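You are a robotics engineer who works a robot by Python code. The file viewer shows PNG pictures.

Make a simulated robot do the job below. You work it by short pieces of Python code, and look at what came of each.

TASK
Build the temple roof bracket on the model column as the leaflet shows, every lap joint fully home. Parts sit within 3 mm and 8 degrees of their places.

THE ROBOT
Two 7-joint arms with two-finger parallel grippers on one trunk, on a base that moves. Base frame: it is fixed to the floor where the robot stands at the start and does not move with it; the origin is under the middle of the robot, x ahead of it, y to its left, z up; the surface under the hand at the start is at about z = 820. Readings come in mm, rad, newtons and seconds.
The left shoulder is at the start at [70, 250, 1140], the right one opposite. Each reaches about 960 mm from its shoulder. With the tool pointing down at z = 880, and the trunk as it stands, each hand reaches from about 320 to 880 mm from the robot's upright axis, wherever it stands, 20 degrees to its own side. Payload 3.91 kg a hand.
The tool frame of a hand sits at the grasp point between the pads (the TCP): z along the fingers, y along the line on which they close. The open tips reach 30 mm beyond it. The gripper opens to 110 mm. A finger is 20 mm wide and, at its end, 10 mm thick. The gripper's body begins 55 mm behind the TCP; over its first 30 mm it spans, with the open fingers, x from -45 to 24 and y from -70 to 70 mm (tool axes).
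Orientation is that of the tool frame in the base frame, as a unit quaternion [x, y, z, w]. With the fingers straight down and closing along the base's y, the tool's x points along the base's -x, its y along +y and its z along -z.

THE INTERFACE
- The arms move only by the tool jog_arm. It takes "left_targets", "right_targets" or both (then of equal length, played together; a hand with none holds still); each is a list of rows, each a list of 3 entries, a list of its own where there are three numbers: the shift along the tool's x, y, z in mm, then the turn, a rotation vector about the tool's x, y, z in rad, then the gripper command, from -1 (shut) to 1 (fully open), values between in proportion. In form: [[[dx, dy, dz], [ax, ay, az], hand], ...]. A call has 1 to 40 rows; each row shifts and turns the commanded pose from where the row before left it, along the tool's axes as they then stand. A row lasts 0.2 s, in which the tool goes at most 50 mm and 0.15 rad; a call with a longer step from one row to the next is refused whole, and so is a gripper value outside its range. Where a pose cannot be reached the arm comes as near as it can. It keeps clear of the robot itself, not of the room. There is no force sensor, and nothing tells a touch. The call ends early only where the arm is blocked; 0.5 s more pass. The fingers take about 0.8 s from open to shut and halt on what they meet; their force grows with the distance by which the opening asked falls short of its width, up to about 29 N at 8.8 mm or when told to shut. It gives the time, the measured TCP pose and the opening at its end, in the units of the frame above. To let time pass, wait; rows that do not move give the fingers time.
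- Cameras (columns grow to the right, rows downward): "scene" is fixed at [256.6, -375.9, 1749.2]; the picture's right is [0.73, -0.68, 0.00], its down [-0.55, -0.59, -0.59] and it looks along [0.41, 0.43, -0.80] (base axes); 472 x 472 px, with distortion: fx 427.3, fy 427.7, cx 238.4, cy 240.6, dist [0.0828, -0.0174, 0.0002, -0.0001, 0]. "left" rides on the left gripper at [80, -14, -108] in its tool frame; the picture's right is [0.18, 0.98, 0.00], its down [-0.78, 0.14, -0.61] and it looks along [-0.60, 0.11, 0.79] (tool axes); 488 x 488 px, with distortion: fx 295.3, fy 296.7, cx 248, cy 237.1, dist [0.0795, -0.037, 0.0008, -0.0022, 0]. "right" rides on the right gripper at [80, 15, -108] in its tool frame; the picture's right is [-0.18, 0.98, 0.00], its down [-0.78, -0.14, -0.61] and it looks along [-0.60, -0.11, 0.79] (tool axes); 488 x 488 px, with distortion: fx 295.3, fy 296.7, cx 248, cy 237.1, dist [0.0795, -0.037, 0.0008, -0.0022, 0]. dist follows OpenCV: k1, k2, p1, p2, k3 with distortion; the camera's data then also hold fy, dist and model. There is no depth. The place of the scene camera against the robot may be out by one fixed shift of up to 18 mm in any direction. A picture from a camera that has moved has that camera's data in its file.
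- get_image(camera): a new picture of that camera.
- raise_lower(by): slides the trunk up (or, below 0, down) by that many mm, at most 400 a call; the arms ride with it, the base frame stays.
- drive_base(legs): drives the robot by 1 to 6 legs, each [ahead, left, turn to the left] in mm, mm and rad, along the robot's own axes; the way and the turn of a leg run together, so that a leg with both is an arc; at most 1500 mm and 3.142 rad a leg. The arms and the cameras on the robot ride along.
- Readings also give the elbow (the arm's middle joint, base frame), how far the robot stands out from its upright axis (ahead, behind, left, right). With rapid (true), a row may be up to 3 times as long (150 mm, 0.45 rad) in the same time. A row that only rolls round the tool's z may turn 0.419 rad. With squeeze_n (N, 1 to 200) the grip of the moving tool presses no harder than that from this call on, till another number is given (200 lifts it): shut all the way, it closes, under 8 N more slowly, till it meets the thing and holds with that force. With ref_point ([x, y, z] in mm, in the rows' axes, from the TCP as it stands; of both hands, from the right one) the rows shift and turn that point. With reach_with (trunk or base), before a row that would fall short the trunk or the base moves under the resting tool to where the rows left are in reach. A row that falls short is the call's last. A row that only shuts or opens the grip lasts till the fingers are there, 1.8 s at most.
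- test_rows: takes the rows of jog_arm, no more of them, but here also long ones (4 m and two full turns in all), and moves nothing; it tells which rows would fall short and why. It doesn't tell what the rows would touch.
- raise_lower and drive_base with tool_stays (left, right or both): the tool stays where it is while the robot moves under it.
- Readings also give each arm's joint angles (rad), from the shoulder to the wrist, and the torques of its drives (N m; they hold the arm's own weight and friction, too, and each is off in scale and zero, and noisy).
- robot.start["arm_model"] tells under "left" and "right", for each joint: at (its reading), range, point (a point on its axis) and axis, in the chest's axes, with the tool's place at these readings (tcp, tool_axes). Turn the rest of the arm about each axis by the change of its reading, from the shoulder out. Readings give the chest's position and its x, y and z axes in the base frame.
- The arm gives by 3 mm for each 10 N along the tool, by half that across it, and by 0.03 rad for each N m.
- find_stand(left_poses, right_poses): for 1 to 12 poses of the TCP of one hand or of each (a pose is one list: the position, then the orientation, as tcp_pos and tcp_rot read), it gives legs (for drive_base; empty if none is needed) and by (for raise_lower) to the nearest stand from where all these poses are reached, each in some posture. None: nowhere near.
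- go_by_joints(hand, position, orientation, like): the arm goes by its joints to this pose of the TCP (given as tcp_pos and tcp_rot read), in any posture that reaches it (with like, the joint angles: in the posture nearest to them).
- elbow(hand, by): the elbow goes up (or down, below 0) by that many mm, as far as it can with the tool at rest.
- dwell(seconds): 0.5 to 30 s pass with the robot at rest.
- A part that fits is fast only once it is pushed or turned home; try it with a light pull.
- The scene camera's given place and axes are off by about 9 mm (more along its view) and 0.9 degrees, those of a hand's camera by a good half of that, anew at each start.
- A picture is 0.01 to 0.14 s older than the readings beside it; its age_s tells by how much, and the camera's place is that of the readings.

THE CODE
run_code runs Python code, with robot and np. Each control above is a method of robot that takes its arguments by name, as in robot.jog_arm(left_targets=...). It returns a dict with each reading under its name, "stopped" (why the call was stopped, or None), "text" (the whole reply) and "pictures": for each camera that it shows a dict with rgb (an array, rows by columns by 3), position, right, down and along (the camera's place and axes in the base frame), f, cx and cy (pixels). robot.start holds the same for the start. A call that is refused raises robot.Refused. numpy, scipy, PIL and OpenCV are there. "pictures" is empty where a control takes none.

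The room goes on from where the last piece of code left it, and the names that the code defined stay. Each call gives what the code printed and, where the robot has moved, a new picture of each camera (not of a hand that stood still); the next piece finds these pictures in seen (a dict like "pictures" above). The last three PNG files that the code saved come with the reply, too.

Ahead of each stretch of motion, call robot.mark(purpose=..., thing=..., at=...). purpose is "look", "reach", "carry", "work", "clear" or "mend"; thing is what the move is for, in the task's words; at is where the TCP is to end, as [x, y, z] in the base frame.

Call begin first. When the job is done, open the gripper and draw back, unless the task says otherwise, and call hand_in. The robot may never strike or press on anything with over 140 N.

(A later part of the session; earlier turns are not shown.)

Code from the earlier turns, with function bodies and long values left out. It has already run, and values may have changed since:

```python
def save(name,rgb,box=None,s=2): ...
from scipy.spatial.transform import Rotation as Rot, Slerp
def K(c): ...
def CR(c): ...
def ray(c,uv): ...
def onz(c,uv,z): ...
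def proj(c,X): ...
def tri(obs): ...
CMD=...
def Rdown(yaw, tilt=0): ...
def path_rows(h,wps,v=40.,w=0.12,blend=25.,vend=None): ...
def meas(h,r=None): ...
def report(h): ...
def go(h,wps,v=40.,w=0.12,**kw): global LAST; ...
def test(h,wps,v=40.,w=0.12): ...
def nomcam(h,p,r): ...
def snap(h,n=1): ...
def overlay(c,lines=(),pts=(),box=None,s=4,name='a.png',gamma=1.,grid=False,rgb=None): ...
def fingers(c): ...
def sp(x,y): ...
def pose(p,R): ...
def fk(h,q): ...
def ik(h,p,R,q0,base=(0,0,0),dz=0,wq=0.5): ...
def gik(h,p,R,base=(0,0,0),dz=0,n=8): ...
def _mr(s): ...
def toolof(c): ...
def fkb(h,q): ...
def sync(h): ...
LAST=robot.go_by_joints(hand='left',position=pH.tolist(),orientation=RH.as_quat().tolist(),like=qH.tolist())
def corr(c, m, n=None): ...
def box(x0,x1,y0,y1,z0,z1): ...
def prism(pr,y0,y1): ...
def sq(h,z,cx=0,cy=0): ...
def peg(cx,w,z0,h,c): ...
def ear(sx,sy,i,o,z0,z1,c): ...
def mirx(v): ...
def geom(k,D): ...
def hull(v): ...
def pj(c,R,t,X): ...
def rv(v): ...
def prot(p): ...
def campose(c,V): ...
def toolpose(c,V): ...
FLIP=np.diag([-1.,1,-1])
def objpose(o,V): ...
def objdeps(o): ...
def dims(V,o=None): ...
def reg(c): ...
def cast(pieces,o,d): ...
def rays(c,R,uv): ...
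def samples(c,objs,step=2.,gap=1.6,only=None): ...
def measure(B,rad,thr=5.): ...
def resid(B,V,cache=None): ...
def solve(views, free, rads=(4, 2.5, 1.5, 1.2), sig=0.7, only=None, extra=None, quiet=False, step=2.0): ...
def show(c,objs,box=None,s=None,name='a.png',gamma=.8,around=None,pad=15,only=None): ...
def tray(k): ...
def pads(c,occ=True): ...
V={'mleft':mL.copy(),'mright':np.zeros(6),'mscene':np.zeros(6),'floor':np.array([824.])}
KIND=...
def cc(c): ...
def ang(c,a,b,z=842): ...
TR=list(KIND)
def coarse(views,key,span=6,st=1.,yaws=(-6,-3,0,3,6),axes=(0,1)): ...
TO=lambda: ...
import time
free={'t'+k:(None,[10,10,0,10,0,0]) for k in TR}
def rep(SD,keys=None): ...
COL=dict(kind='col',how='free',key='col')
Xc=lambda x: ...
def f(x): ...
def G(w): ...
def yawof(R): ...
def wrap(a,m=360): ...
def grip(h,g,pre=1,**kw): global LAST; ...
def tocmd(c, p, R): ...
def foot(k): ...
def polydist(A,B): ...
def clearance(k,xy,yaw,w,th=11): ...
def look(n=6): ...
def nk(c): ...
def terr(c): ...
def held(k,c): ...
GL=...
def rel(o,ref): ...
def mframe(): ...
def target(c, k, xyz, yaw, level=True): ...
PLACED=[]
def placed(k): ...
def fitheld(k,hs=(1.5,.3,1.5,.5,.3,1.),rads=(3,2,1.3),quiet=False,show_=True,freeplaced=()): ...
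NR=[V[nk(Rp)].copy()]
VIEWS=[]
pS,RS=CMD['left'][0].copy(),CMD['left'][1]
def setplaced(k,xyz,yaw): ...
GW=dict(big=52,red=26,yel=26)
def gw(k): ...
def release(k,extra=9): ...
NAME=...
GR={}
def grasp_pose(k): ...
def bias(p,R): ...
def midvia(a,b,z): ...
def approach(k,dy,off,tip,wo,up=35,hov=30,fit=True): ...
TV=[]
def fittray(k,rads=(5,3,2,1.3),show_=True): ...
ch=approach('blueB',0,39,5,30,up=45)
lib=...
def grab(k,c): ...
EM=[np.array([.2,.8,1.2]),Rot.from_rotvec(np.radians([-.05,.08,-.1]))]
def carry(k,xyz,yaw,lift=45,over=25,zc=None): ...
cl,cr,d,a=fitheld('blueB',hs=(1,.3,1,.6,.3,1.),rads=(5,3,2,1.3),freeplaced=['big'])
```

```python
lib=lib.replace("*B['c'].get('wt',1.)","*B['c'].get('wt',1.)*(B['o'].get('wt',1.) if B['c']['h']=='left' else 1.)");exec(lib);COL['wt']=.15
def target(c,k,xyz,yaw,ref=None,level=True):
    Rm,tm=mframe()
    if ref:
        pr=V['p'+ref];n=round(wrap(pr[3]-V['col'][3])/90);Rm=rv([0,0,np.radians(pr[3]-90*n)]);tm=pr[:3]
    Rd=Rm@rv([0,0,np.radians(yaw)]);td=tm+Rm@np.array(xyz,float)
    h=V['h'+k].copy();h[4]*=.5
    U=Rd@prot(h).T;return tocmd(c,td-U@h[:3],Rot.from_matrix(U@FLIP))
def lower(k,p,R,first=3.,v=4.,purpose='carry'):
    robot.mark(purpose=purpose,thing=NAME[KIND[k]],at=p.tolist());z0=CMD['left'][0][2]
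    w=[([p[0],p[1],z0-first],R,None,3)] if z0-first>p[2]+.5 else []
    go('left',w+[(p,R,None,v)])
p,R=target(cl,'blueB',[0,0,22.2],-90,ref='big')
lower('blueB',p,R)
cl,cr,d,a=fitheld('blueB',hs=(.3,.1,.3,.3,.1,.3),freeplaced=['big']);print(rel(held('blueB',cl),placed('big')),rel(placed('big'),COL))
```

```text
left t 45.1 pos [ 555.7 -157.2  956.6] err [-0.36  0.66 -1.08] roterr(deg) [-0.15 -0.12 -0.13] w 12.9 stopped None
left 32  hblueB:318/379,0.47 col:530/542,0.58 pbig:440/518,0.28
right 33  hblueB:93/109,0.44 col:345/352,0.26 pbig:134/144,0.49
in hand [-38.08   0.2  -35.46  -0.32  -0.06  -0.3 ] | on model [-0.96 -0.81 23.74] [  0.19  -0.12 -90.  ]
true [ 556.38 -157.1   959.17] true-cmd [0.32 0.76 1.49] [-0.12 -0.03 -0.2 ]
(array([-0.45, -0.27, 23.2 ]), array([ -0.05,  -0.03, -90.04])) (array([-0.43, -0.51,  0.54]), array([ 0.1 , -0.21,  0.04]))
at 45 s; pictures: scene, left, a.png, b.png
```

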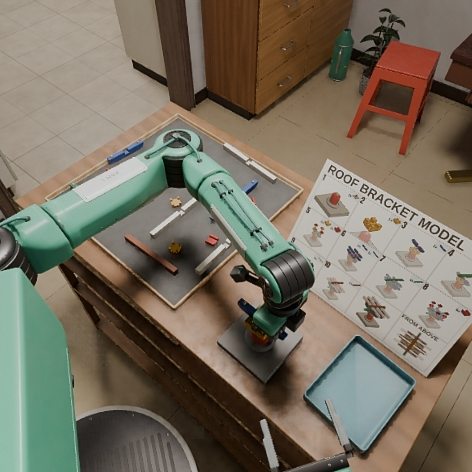

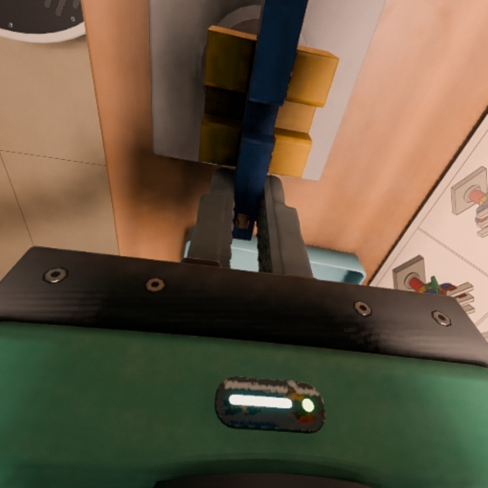

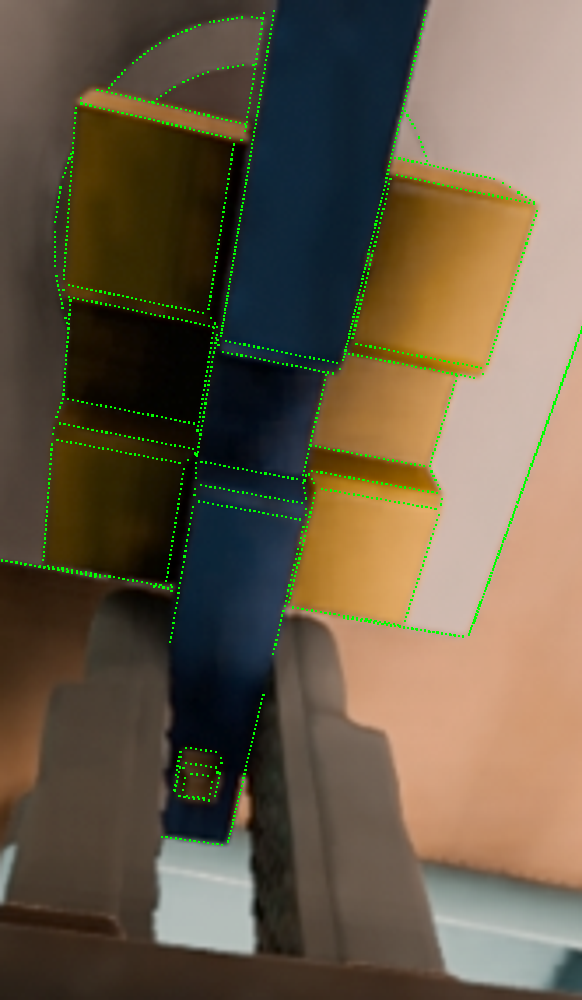

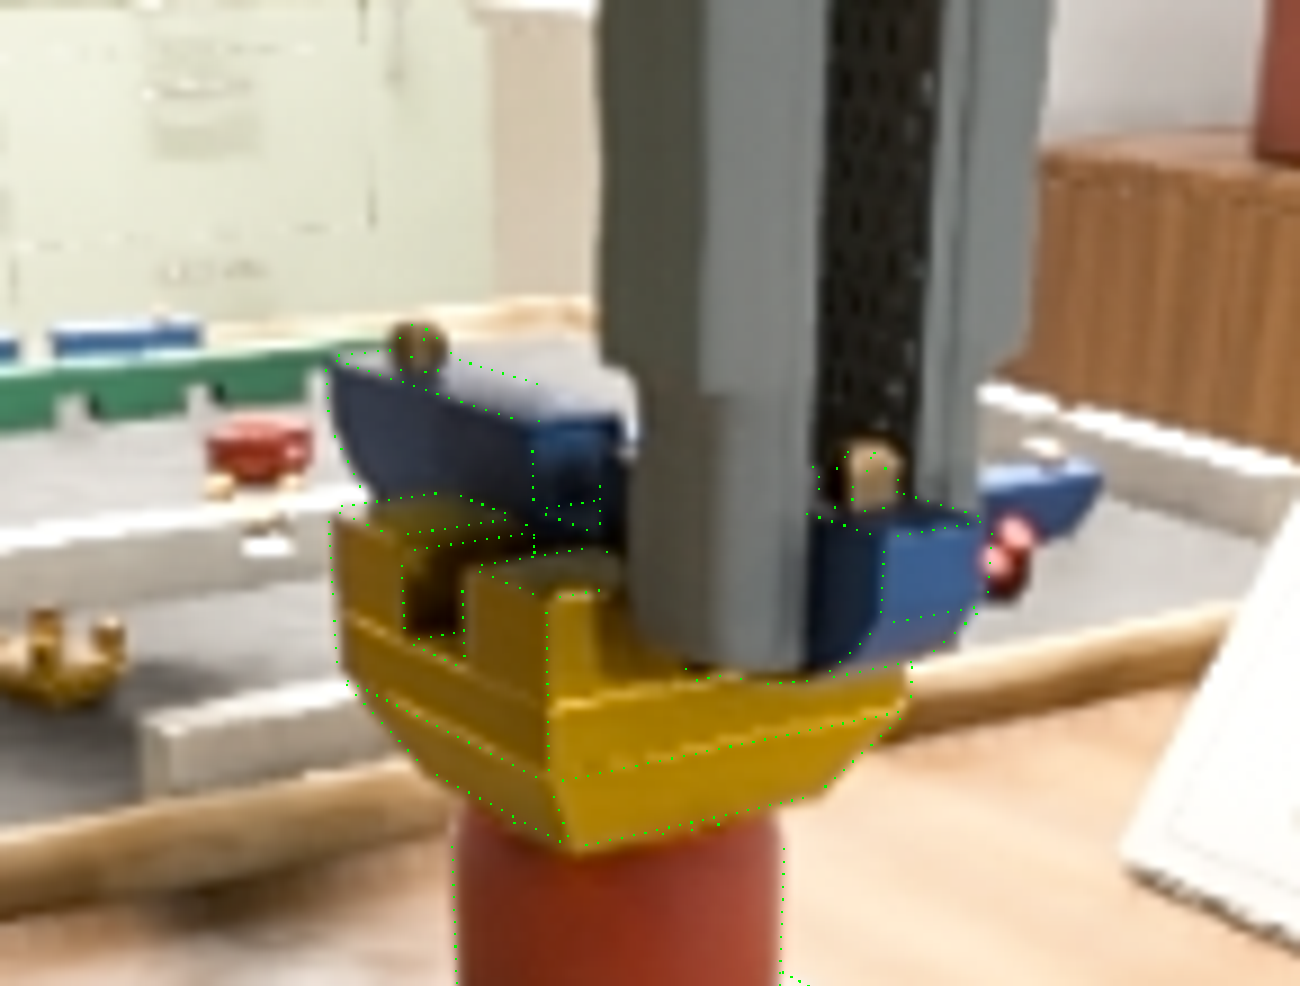

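```python
p,R=target(cl,'blueB',[-.2,0,19.9],-90,ref='big')
lower('blueB',p,R,first=9,v=3)
cl,cr,d,a=fitheld('blueB',hs=(.3,.1,.3,.3,.1,.3),show_=False,quiet=True);d,a=rel(held('blueB',cl),placed('big'));print(d,a)
assert d[2]<21.2
def leave(k,cl,z=None):
    Ro,to=objpose(held(k,cl),V);V['p'+k]=np.r_[to,np.degrees(np.arctan2(Ro[1,0],Ro[0,0])),0,0]
    if z is not None: V['p'+k][2]=V['pbig'][2]+z
    if k not in PLACED: PLACED.append(k)
GR['green']=dict(dy=0,off=39,tip=5,wo=26);pg,_,yaw=grasp_pose('green');print(clearance('green',pg[:2],yaw,26))
leave('blueB',cl,20.1);release('blueB',10)
ch=approach('green',0,39,5,26,up=45)
```

```text
left t 45.9 pos [ 557.8 -157.4  954.7] err [1.27 0.08 0.29] roterr(deg) [-0.09 -0.18 -0.17] w 12.9 stopped None
in hand [-38.09   0.21 -35.41  -0.3   -0.08  -0.36] | on model [-0.65 -0.75 20.52] [  0.09  -0.17 -89.95]
true [ 556.71 -156.99  955.93] true-cmd [0.18 0.49 1.52] [-0.1  -0.24 -0.21]
[-0.14 -0.21 19.98] [ -0.15  -0.08 -89.99]
[(np.float64(1.3), 'r2'), (np.float64(38.3), 'r2')]
left t 46.4 pos [ 557.8 -157.8  954.9] err [ 1.27 -0.32  0.49] roterr(deg) [ 0.07 -0.17 -0.09] w 23.6 stopped None
finger clearance [(np.float64(1.3), 'r2'), (np.float64(38.3), 'r2')] yaw -84.3
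left t 51.3 pos [497.6 494.8 889.1] err [-0.7   0.54 -0.61] roterr(deg) [-0.07 -0.03  0.4 ] w 25.6 stopped None
left 36  tbeak:57/57,0.27 tgreen:259/265,0.40 tr1:130/163,0.41 tr2:90/90,0.45 tr3:216/217,0.35
true [497.62 495.19 890.1 ] true-cmd [-0.68  0.93  0.4 ] [-0.04 -0.2   0.34]
green [493.59 532.61 -84.18] moved [-0.14 -0.45  0.12]
at 51 s; pictures: scene, left, a.png
```

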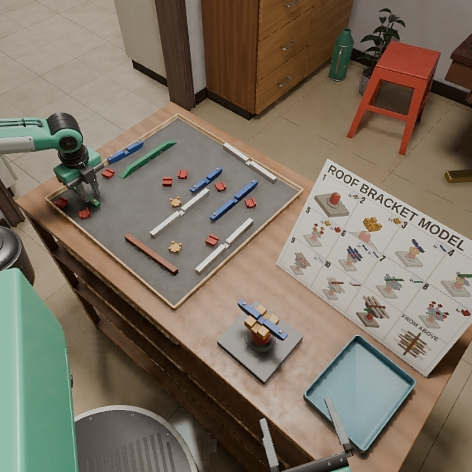

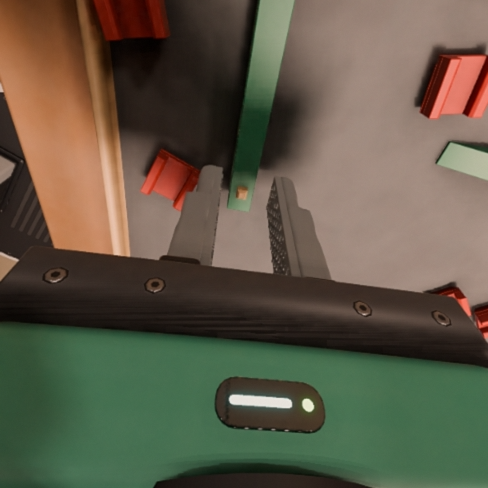

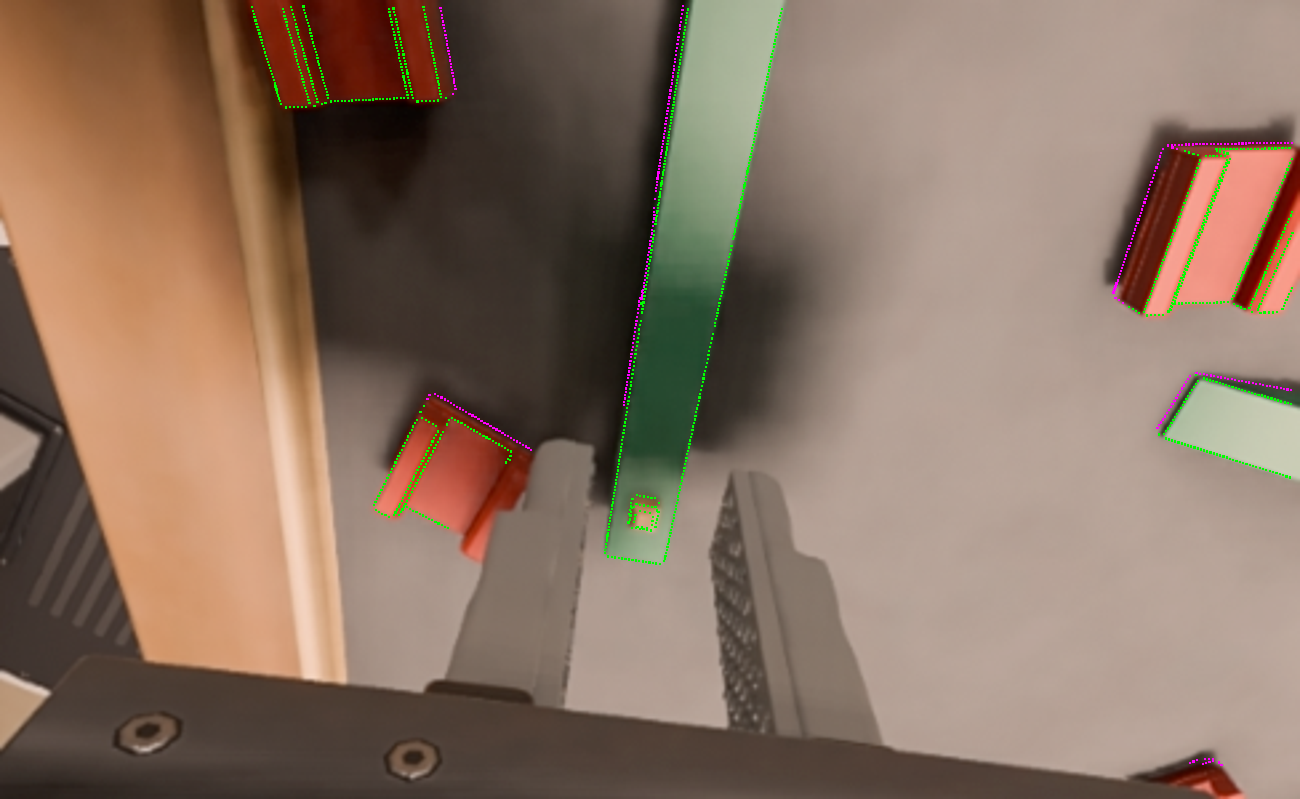

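```python
_pr=path_rows
def path_rows(h,wps,v=40.,w=0.12):
    rows,out=_pr(h,wps,v,w);g0=CMD[h][2];gs=[g0]+[x[2] for x in wps if len(x)>2 and x[2] is not None]
    lv=[gs[0]]+[g for a,g in zip(gs,gs[1:]) if abs(g-a)>1e-9];j=0
    for i,r in enumerate(rows):   # one step per change of the opening
        if j+1<len(lv) and abs(r[2]-lv[j])>1e-6 and (j==0 or abs(prev-lv[j])<1e-6): j+=1
        prev=r[2];r[2]=float(lv[j]);out[i]=(out[i][0],out[i][1],float(lv[j]))
    return rows,out
def grab(k,c,wo=None):
    pg,Rg,yaw=grasp_pose(k);p,R=tocmd(c,pg,Rg)
    robot.mark(purpose='reach',thing=NAME[KIND[k]],at=p.tolist())
    go('left',[(p,R,None if wo is None else G(wo),12 if wo is None else 9)])
    c2=look(2);objs=TO()+[pads(c2)]
    fr={nk(c2):(c2['n0'],[.8,.8,.7,2,2,2])}
    solve([(c2,objs)],fr,rads=(4,2.5,1.5),quiet=True);terr(c2)
    B=[measure(B,1.5) for B in samples(c2,objs,only=['t'+k])][0];fr_=(B['w']>0).sum()/(B['w0']>0).sum();print('edges found',round(fr_,2));TV.append((c2,objs))
    if fr_<.55: show(c2,objs);raise RuntimeError('part not where expected')
    w=grip('left',-1)
    assert gw(k)-4<w<gw(k)+1.5,'width'
    Rt,pt=toolpose(c2,V);U=Rt@FLIP;Ro,to=objpose(tray(k),V);d=U.T@(to-pt);tl=np.degrees(Rot.from_matrix(U.T@rv([0,0,np.radians(yaw)])).as_rotvec())
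    V['h'+k]=np.array([d[0],.2,d[2],-GR[k]['dy']-.1,0,tl[1]]);TR.remove(k);print('expected in hand',V['h'+k]);return c2
c2=grab('green',ch,21)
carry('green',[0,0,46],0)
cl,cr,d,a=fitheld('green',hs=(1,.3,1,.6,.3,1.),rads=(5,3,2,1.3),freeplaced=['big','blueB'])
print(rel(held('green',cl),placed('big')),rel(placed('blueB'),placed('big')),rel(placed('big'),COL))
```

```text
left t 52.6 pos [498.7 492.5 857.3] err [ 0.48 -0.38 -2.81] roterr(deg) [-0.13 -0.13  0.03] w 20.6 stopped None
true [497.82 493.73 859.83] true-cmd [-0.4   0.85 -0.27] [-0.07 -0.23 -0.04]
edges found 0.99
left t 53.2 pos [499.  492.2 857.4] err [ 0.78 -0.68 -2.71] roterr(deg) [-0.05 -0.04  0.03] w 12.9 stopped None
expected in hand [-39.12   0.2  -34.31  -0.1    0.     0.03]
left t 58.1 pos [ 592.3 -114.1  979. ] err [-0.04  1.03 -0.33] roterr(deg) [ 0.19 -0.11 -0.15] w 12.9 stopped None
joints [1.529, 0.632, -1.438, 1.894, 1.566, -1.686, 1.78]
left 38  hgreen:282/343,0.37 col:413/416,0.63 pbig:269/302,0.25 pblueB:435/475,0.50
right 39  hgreen:151/161,0.37 col:344/352,0.29 pbig:145/152,0.36 pblueB:97/106,0.55
in hand [-38.92   0.02 -34.91   0.35   0.2    0.13] | on model [ 0.18 -0.4  45.12] [ 0.36 -0.31  0.5 ]
true [ 592.29 -114.65  980.54] true-cmd [-0.05  0.48  1.21] [ 0.16 -0.32 -0.05]
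(array([ 0.55,  0.03, 45.12]), array([ 0.35, -0.39,  0.39])) (array([-0.35,  0.13, 20.84]), array([  0.09,   0.23, -89.78])) (array([-0.43, -0.42, -0.  ]), array([0.02, 0.07, 0.11]))
at 58 s; pictures: scene, left, a.png, b.png
```

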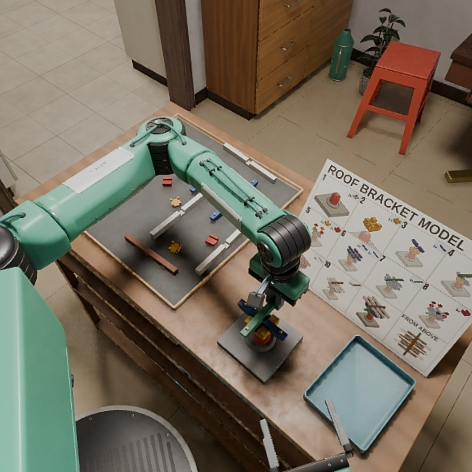

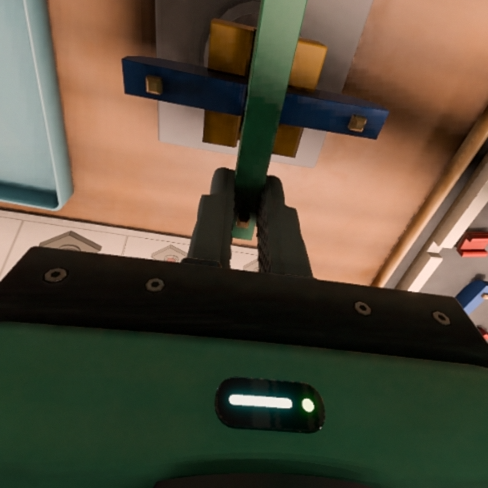

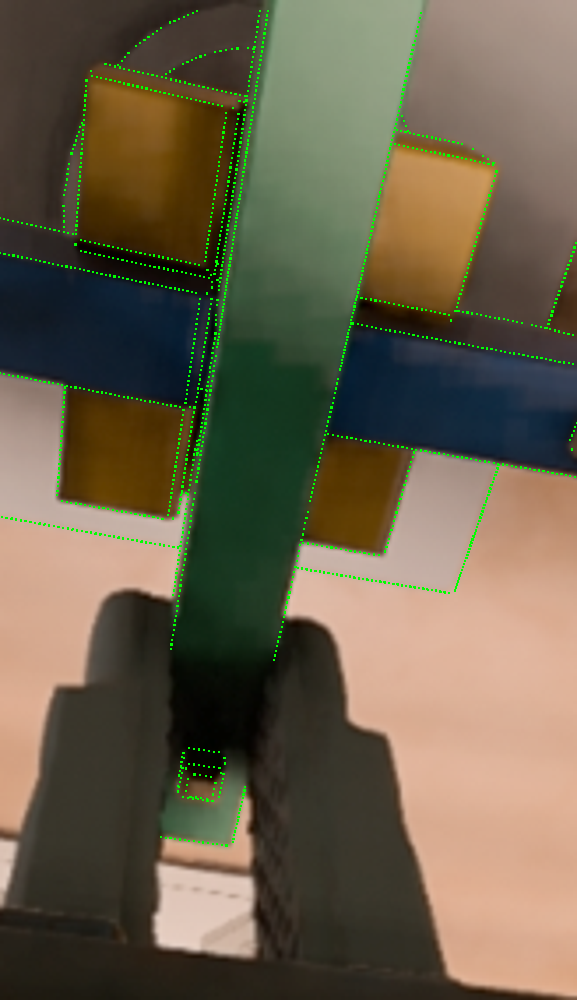

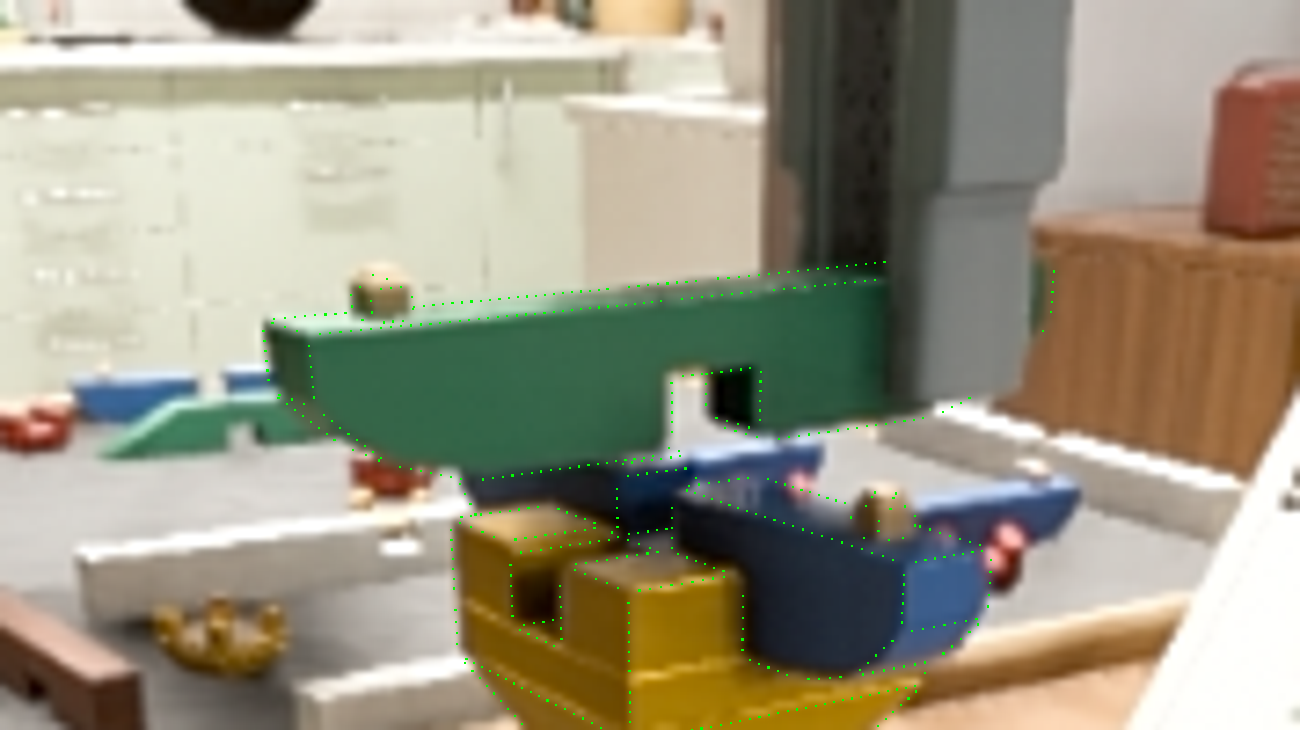

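```python
p,R=target(cl,'green',[-.25,0.05,33.3],0.1,ref='big')
lower('green',p,R)
cl,cr,d,a=fitheld('green',hs=(.3,.1,.3,.3,.1,.3),freeplaced=['big','blueB'])
print(rel(held('green',cl),placed('big')),rel(placed('blueB'),placed('big')))
```

```text
left t 59.4 pos [ 592.9 -115.3  967. ] err [ 1.23 -0.1  -0.3 ] roterr(deg) [ 0.12 -0.06  0.13] w 12.9 stopped None
left 40  hgreen:276/344,0.43 col:433/440,0.56 pbig:269/270,0.37 pblueB:490/524,0.56
right 41  hgreen:136/142,0.40 col:341/352,0.30 pbig:106/114,0.43 pblueB:82/88,0.46
in hand [-38.99   0.02 -34.84   0.32   0.22   0.11] | on model [-0.62 -0.8  32.8 ] [0.23 0.27 0.48]
true [ 591.96 -114.99  967.74] true-cmd [0.29 0.21 0.44] [ 0.25 -0.01  0.24]
(array([-0.44, -0.64, 32.94]), array([ 0.38, -0.15,  0.4 ])) (array([-0.61, -0.26, 20.96]), array([  0.42,   0.46, -90.06]))
at 59 s; pictures: scene, left, a.png, b.png
```

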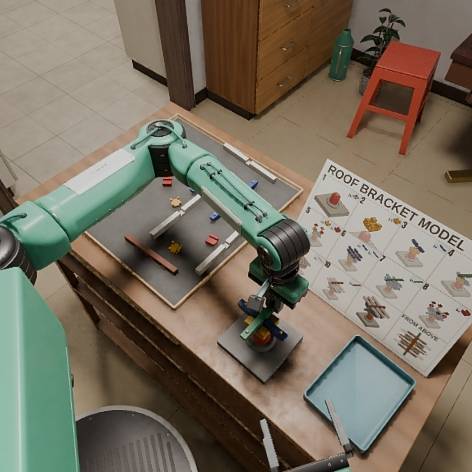

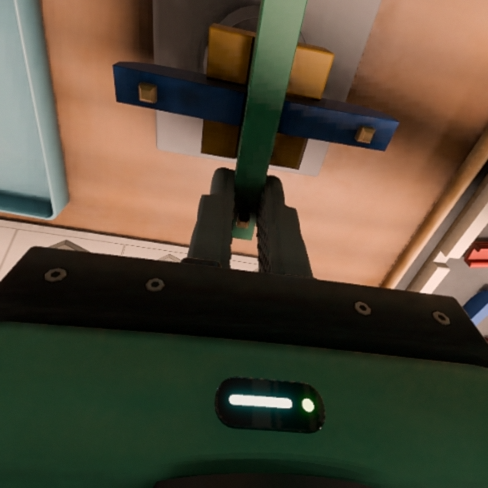

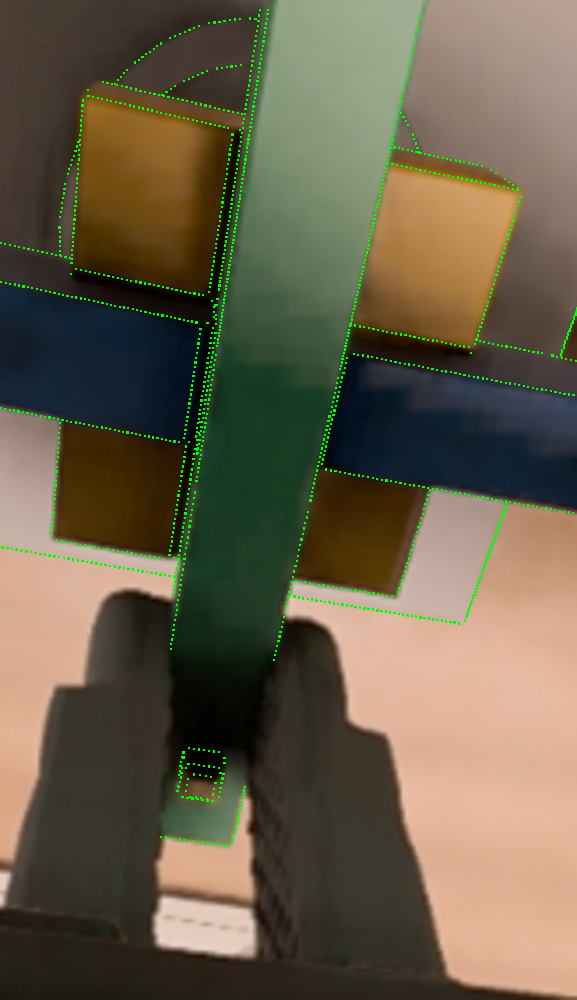

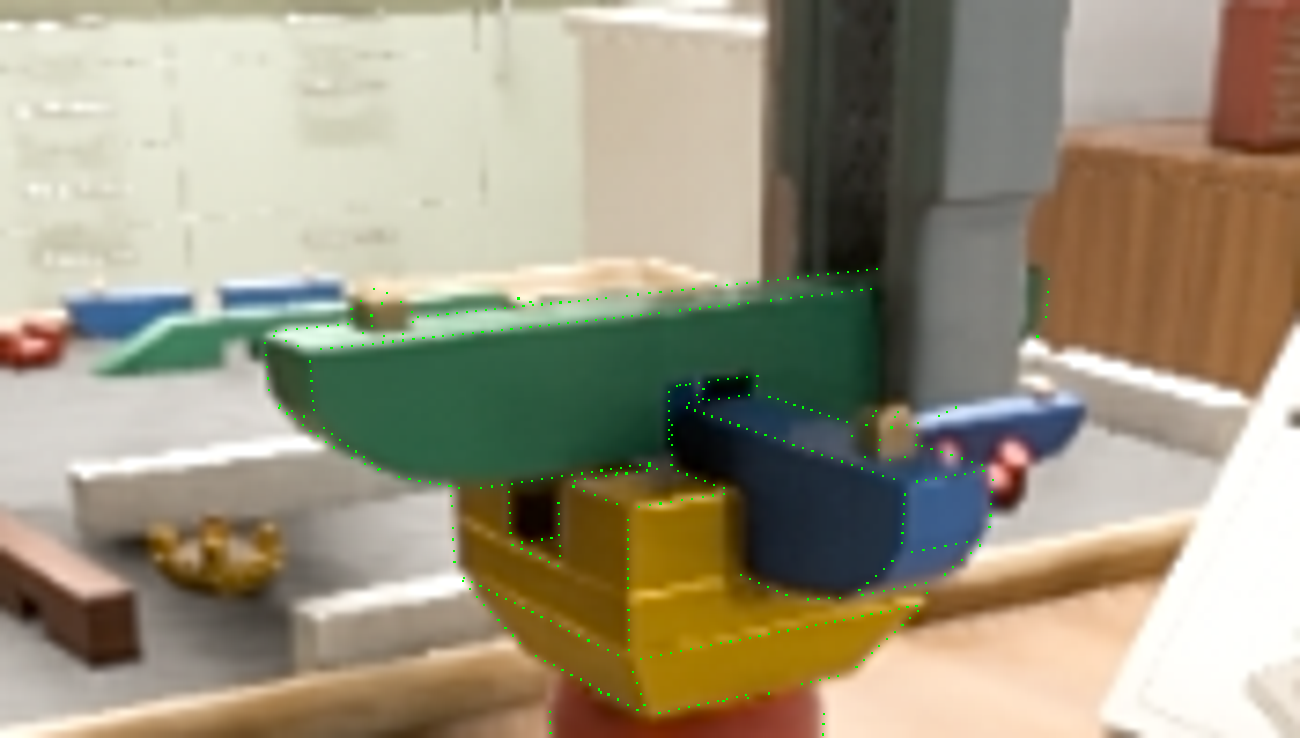

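```python
def allviews(): return GL+TV+[v for pr in VIEWS for v in pr]
def globalfit(vs,extra=None,rads=(1.5,1.2),dimsfree=None):
    fr={k:v for k,v in free.items() if k[0]!='n'}
    for k in list(fr):
        if k[0]=='d' and k not in('dFo','dFx','dFz'): fr[k]=(V[k][0],1.)
    fr['floor']=(825,3)
    for c,objs in vs:
        fr[nk(c)]=(c['n0'],[.8,.8,.8,2,2,2]) if 'n0' in c else (0,[1.1,1.1,1.1,2,2,2]) if c['h']!='scene' else (0,0)
        for o in objs:
            k=o.get('key')
            if k and k[0]=='h': fr[k]=(None,[1,.5,1,.5,.3,1])
            if k and k[0]=='p': fr[k]=(None,[1,1,1,1,.1,.1])
    if dimsfree: fr.update(dimsfree)
    return solve(vs,fr,rads=rads,quiet=True,extra=extra,step=3.)
def ex(V): return np.array([V['pbig'][2]-V['col'][2],V['pblueB'][2]-V['pbig'][2]-V['dBf'][0],V['dhn'][0]-V['dH'][0]/2])/.05
V['pbig'][4:]=0;V['pblueB'][4:]=0
# the first view of the held big block keeps the same in-hand key
t0=time.time();SD=globalfit(allviews(),ex,rads=(2,1.5,1.2),dimsfree={'dc':(1.5,.5),'dSt':(4,1),'dSc':(1,.5),'dpc':(1,.5),'dlc':(22,3)});print(time.time()-t0);rep(SD,'mfchp')
print(rel(held('green',cl),placed('big')),rel(placed('blueB'),placed('big')),rel(placed('big'),COL))
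```

```text
24.77141237258911
W=13.89(0.03) H=20.01(0.11) N=14.77(0.08) hn=9.98(0.08) Lwhite=215.91(0.36) Lblue=123.81(0.16) LblueL=195.43(0.76) Lgreen=123.96(0.31) Lbrown=179.93(0.49) Lbeak=220.38(0.70) a=48.11(0.07) aL=84.10(0.81) ag=48.23(0.16) pw=6.01(0.06) ph=5.72(0.09) kb=76.16(0.48) kh=3.04(0.22) Bw=52.06(0.06) Bt=12.14(0.13) Bf=21.07(0.12) Bs=14.65(0.03) Bh=33.09(0.12) Sw=26.04(0.05) Sf=10.14(0.16) Ss=14.80(0.05) Sh=17.03(0.16) he=11.39(0.28) Fo=0.67(0.07) Fx=19.44(0.06) Fz=29.39(0.22) Cp=11.62(0.29) Cph=10.90(0.35) Cr=21.65(0.09) Ct=20.18(0.16) Ch=59.28(0.14) Pw=139.66(0.16) Q1=35.81(0.09) Q2=29.87(0.09) Qh1=8.62(0.11) Qh2=15.40(0.12) Bb=36.64(0.35) Bc=1.50(0.02) c=1.56(0.07) St=4.00(1.00) Sc=1.49(0.04) pc=1.36(0.06) lc=22.03(1.29)
mleft [ 0.63  4.85 -0.49 -6.69  3.81  8.47] [0.12 0.18 0.25 0.79 0.72 0.61]
mscene [-6.85  6.94 -7.06  1.35 -2.23 -5.64] [2.81 3.41 2.25 2.92 2.55 1.52]
floor [826.08] [0.32]
mright [-1.93 -1.7   3.2   0.63 -2.42  2.26] [0.12 0.2  0.25 0.8  0.77 0.65]
col [ 553.37 -118.3   900.29    5.63    0.      0.  ] [0.21 0.21 0.26 0.08 0.   0.  ]
hbig [  0.1    0.17 -40.65  -0.26  -0.02   0.27] [0.14 0.06 0.26 0.06 0.09 0.1 ]
hblueB [-38.53   0.22 -34.52  -0.29  -0.08  -0.16] [0.14 0.09 0.3  0.07 0.22 0.14]
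pbig [ 553.1  -118.67  900.29    5.74    0.03    0.02] [0.21 0.22 0.26 0.07 0.08 0.08]
hgreen [-39.14   0.1  -34.35   0.32   0.23   0.11] [0.2  0.1  0.31 0.08 0.23 0.18]
pblueB [ 552.94 -118.72  921.36  -84.25    0.01    0.03] [0.21 0.22 0.25 0.08 0.09 0.1 ]
(array([-0.25, -0.43, 33.39]), array([0.23, 0.34, 0.56])) (array([-0.16, -0.02, 21.07]), array([ -0.03,  -0.01, -90.  ])) (array([-0.31, -0.35, -0.  ]), array([0.03, 0.01, 0.11]))
at 59 s; pictures: none, as the robot has not moved
```

```python
NR[0]=V[nk(cr)].copy()
p,R=target(cl,'green',[-.16,0,20.3],0.1,ref='big')
lower('green',p,R,first=1.,v=3.5,purpose='work');print(LAST['left_joint torques'])
cl,cr,d,a=fitheld('green',hs=(.3,.1,.5,.5,.1,.5),freeplaced=['big','blueB'],rads=(4,3,2,1.3))
print(rel(held('green',cl),placed('big')),rel(placed('blueB'),placed('big')))
```

```text
left t 61.1 pos [ 592.  -114.2  954.6] err [0.47 0.79 0.15] roterr(deg) [0.01 0.06 0.25] w 12.9 stopped None
[21.12, 0.61, 14.48, 0.3, 0.26, -0.19, 0.18]
left 42  hgreen:286/310,0.37 col:379/381,0.43 pbig:371/394,0.37 pblueB:563/577,0.34
right 43  hgreen:109/111,0.35 col:341/352,0.29 pbig:94/103,0.37 pblueB:115/125,0.44
in hand [-39.21   0.12 -34.23   0.3    0.23   0.09] | on model [-0.52 -0.09 20.74] [-0.15 -0.01  0.03]
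true [ 591.83 -114.67  955.33] true-cmd [0.3  0.33 0.88] [-0.02  0.06  0.23]
(array([-0.27,  0.02, 20.86]), array([ 0.02, -0.12,  0.15])) (array([-0.41, -0.21, 21.06]), array([  0.11,   0.18, -90.02]))
at 61 s; pictures: scene, left, a.png, b.png
```

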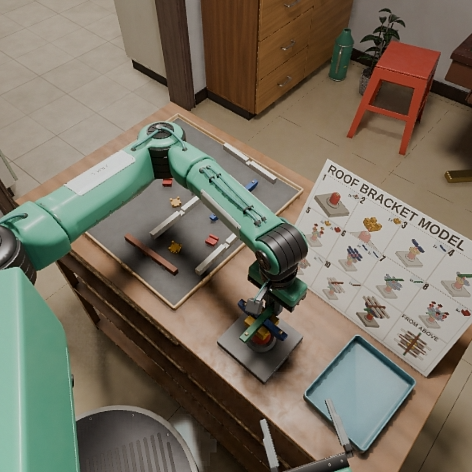

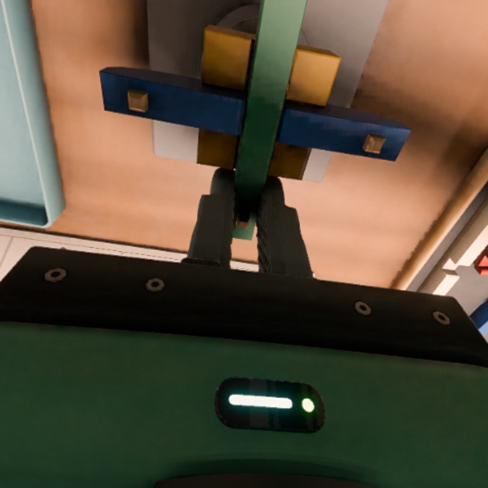

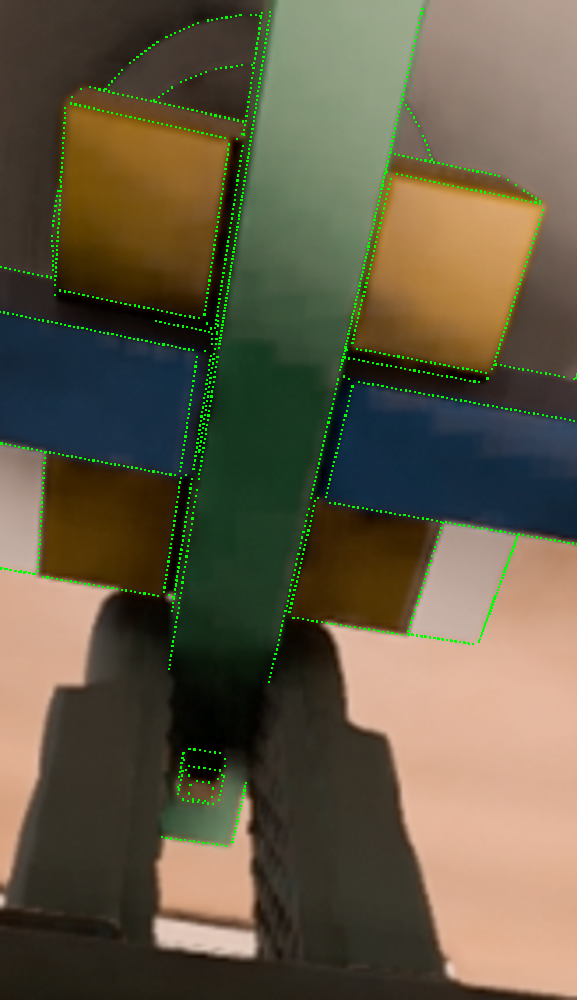

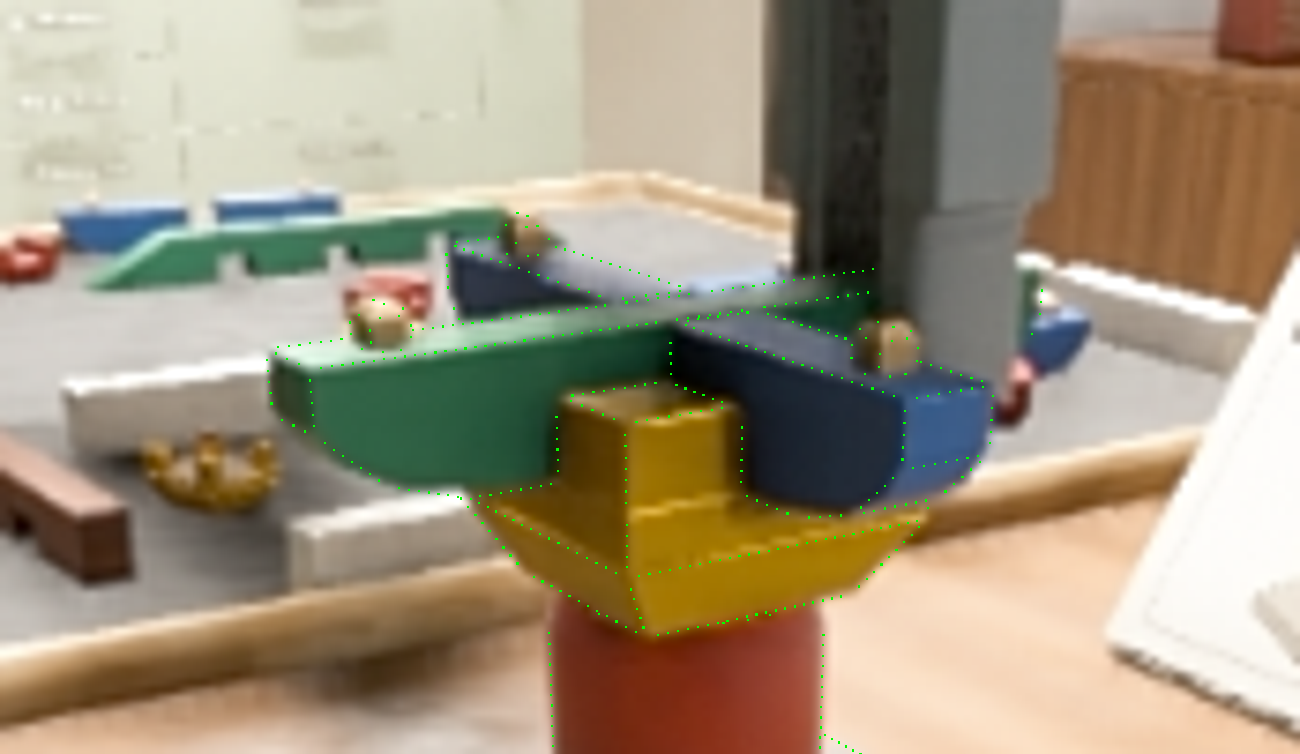

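```python
leave('green',cl,21.05)
for k in('y1','y2'):
    for dy in(0,90): print(k,dy,V['t'+k][3]+dy,clearance(k,V['t'+k][:2],V['t'+k][3]+dy,38))
for k in TR:
    if KIND[k]=='red': print(k,V['t'+k][[0,1,3]],clearance(k,V['t'+k][:2],V['t'+k][3],38))
release('green',10)
ch=approach('y2',90,0,3,40,up=45,hov=27)
```

```text
y1 0 -23.72292957726623 [(np.float64(1.0), 'whiteA'), (np.float64(38.1), 'blueC')]
y1 90 66.27707042273377 [(np.float64(8.1), 'whiteA'), (np.float64(32.4), 'whiteA')]
y2 0 -61.86948382028567 [(np.float64(15.8), 'brown'), (np.float64(45.3), 'whiteA')]
y2 90 28.130516179714327 [(np.float64(43.8), 'brown'), (np.float64(27.4), 'brown')]
r1 [431.2  554.57 108.93] [(np.float64(59.3), 'r2'), (np.float64(56.4), 'r2')]
r2 [456.85 474.87  72.46] [(np.float64(73.5), 'r1'), (np.float64(44.4), 'r1')]
r3 [589.65 564.73 106.2 ] [(np.float64(17.2), 'blueA'), (np.float64(37.5), 'beak')]
r4 [698.6  418.85 137.83] [(np.float64(18.3), 'r5'), (np.float64(40.3), 'y1')]
r5 [751.42 413.38  45.45] [(np.float64(35.0), 'blueC'), (np.float64(8.6), 'r4')]
r6 [798.93 300.38  93.68] [(np.float64(27.8), 'blueC'), (np.float64(6.5), 'whiteA')]
r7 [821.09 193.68  63.17] [(np.float64(33.6), 'blueL'), (np.float64(7.3), 'blueL')]
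r8 [654.03 166.69 106.43] [(np.float64(23.9), 'whiteB'), (np.float64(16.2), 'whiteB')]
left t 61.6 pos [ 591.9 -114.3  954.7] err [0.37 0.69 0.25] roterr(deg) [0.12 0.18 0.25] w 24.2 stopped None
finger clearance [(np.float64(44.2), 'brown'), (np.float64(27.0), 'brown')] yaw 28.1
left t 65.4 pos [570.1 216.  884.9] err [ 0.31  0.87 -0.38] roterr(deg) [0.03 0.11 0.1 ] w 39.7 stopped None
left 44  tbrown:377/418,0.39 twhiteA:41/41,0.23 twhiteB:297/306,0.24 ty2:142/153,0.30 tr8:171/171,0.32
true [569.68 215.27 885.35] true-cmd [-0.12  0.14  0.07] [0.04 0.09 0.11]
y2 [568.99 215.03 -61.86] moved [-0.1  -0.1   0.01]
at 65 s; pictures: scene, left, a.png
```

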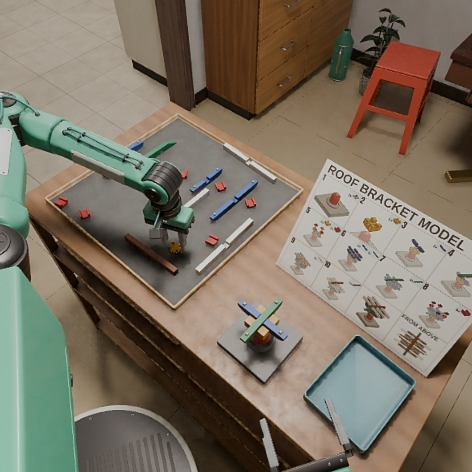

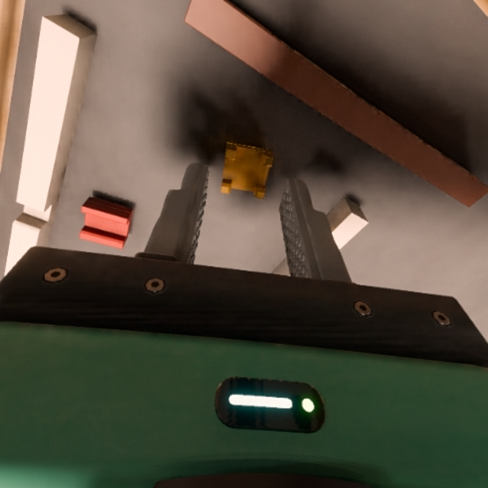

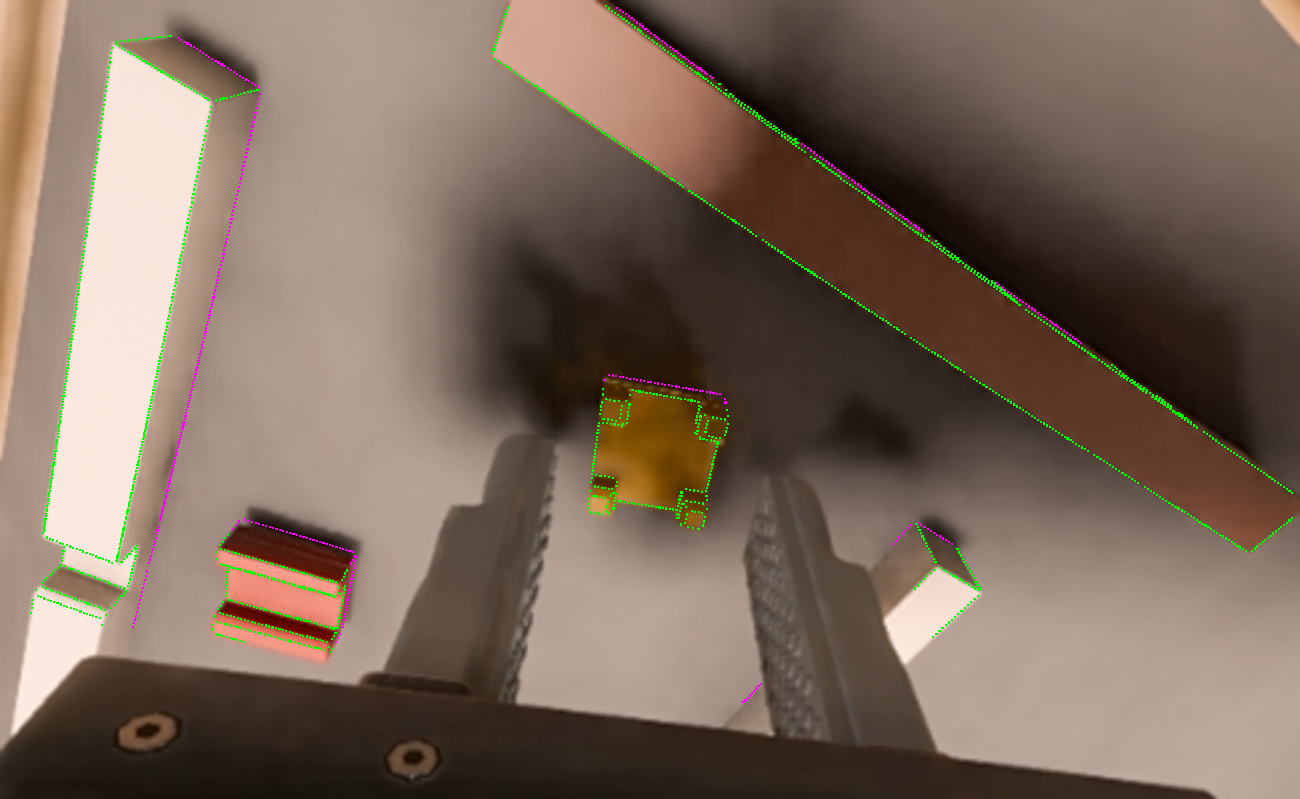

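```python
V['ty2'][3]+=90;GR['y2']['dy']=0
c2=grab('y2',ch)
carry('y2',[48,0,52],0)
cl,cr,d,a=fitheld('y2',hs=(.6,.3,.6,.6,.3,.5),rads=(4,3,2,1.3),freeplaced=['big','blueB','green'])
def relp(k,cl,ref): 
    d,a=rel(held(k,cl),placed(ref));print(k,'on',ref,d,a);return d,a
def state():
    for j in PLACED:
        Ro,to=objpose(placed(j),V);Rm,tm=mframe();print('  ',j,Rm.T@(to-V['pbig'][:3]),round(wrap(V['p'+j][3]-V['col'][3]),2),V['p'+j][4:])
relp('y2',cl,'green');state()
```

```text
left t 66.6 pos [568.8 214.7 858.5] err [-0.3  -0.19 -0.5 ] roterr(deg) [ 0.07 -0.02  0.1 ] w 39.7 stopped None
true [568.61 214.41 859.1 ] true-cmd [-0.49 -0.48  0.1 ] [ 0.   -0.03  0.1 ]
edges found 0.91
left t 67.1 pos [568.3 213.6 860. ] err [-0.8  -1.29  1.  ] roterr(deg) [ 0.07 -0.02  0.1 ] w 25.6 stopped None
expected in hand [  0.57   0.2  -33.03  -0.1    0.     0.09]
left t 71.0 pos [ 601.4 -115.   985. ] err [ 1.07 -0.35  0.88] roterr(deg) [-0.17  0.16  0.24] w 25.6 stopped None
joints [1.522, 0.634, -1.424, 1.874, 1.562, -1.693, 1.761]
left 46  hy2:157/198,0.42 col:385/388,0.47 pbig:399/450,0.32 pblueB:485/517,0.30 pgreen:191/201,0.33
right 47  hy2:40/47,0.64 col:339/350,0.40 pbig:97/103,0.41 pblueB:114/122,0.43 pgreen:135/140,0.35
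in hand [  1.39   0.13 -32.96  -0.28   0.04   0.25] | on model [48.58 -0.77 51.86] [-0.04  0.01  0.1 ]
true [ 600.28 -114.54  985.11] true-cmd [-0.05  0.1   0.99] [-0.11 -0.08  0.18]
y2 on green [49.15 -0.67 30.96] [-0.16 -0.05 -0.07]
   big [0. 0. 0.] -0.12 [-0.26  0.25]
   blueB [-0.22 -0.11 21.12] -90.18 [-0.08  0.26]
   green [-0.37 -0.01 21.04] 0.17 [0.12 0.07]
at 71 s; pictures: scene, left, a.png, b.png
```

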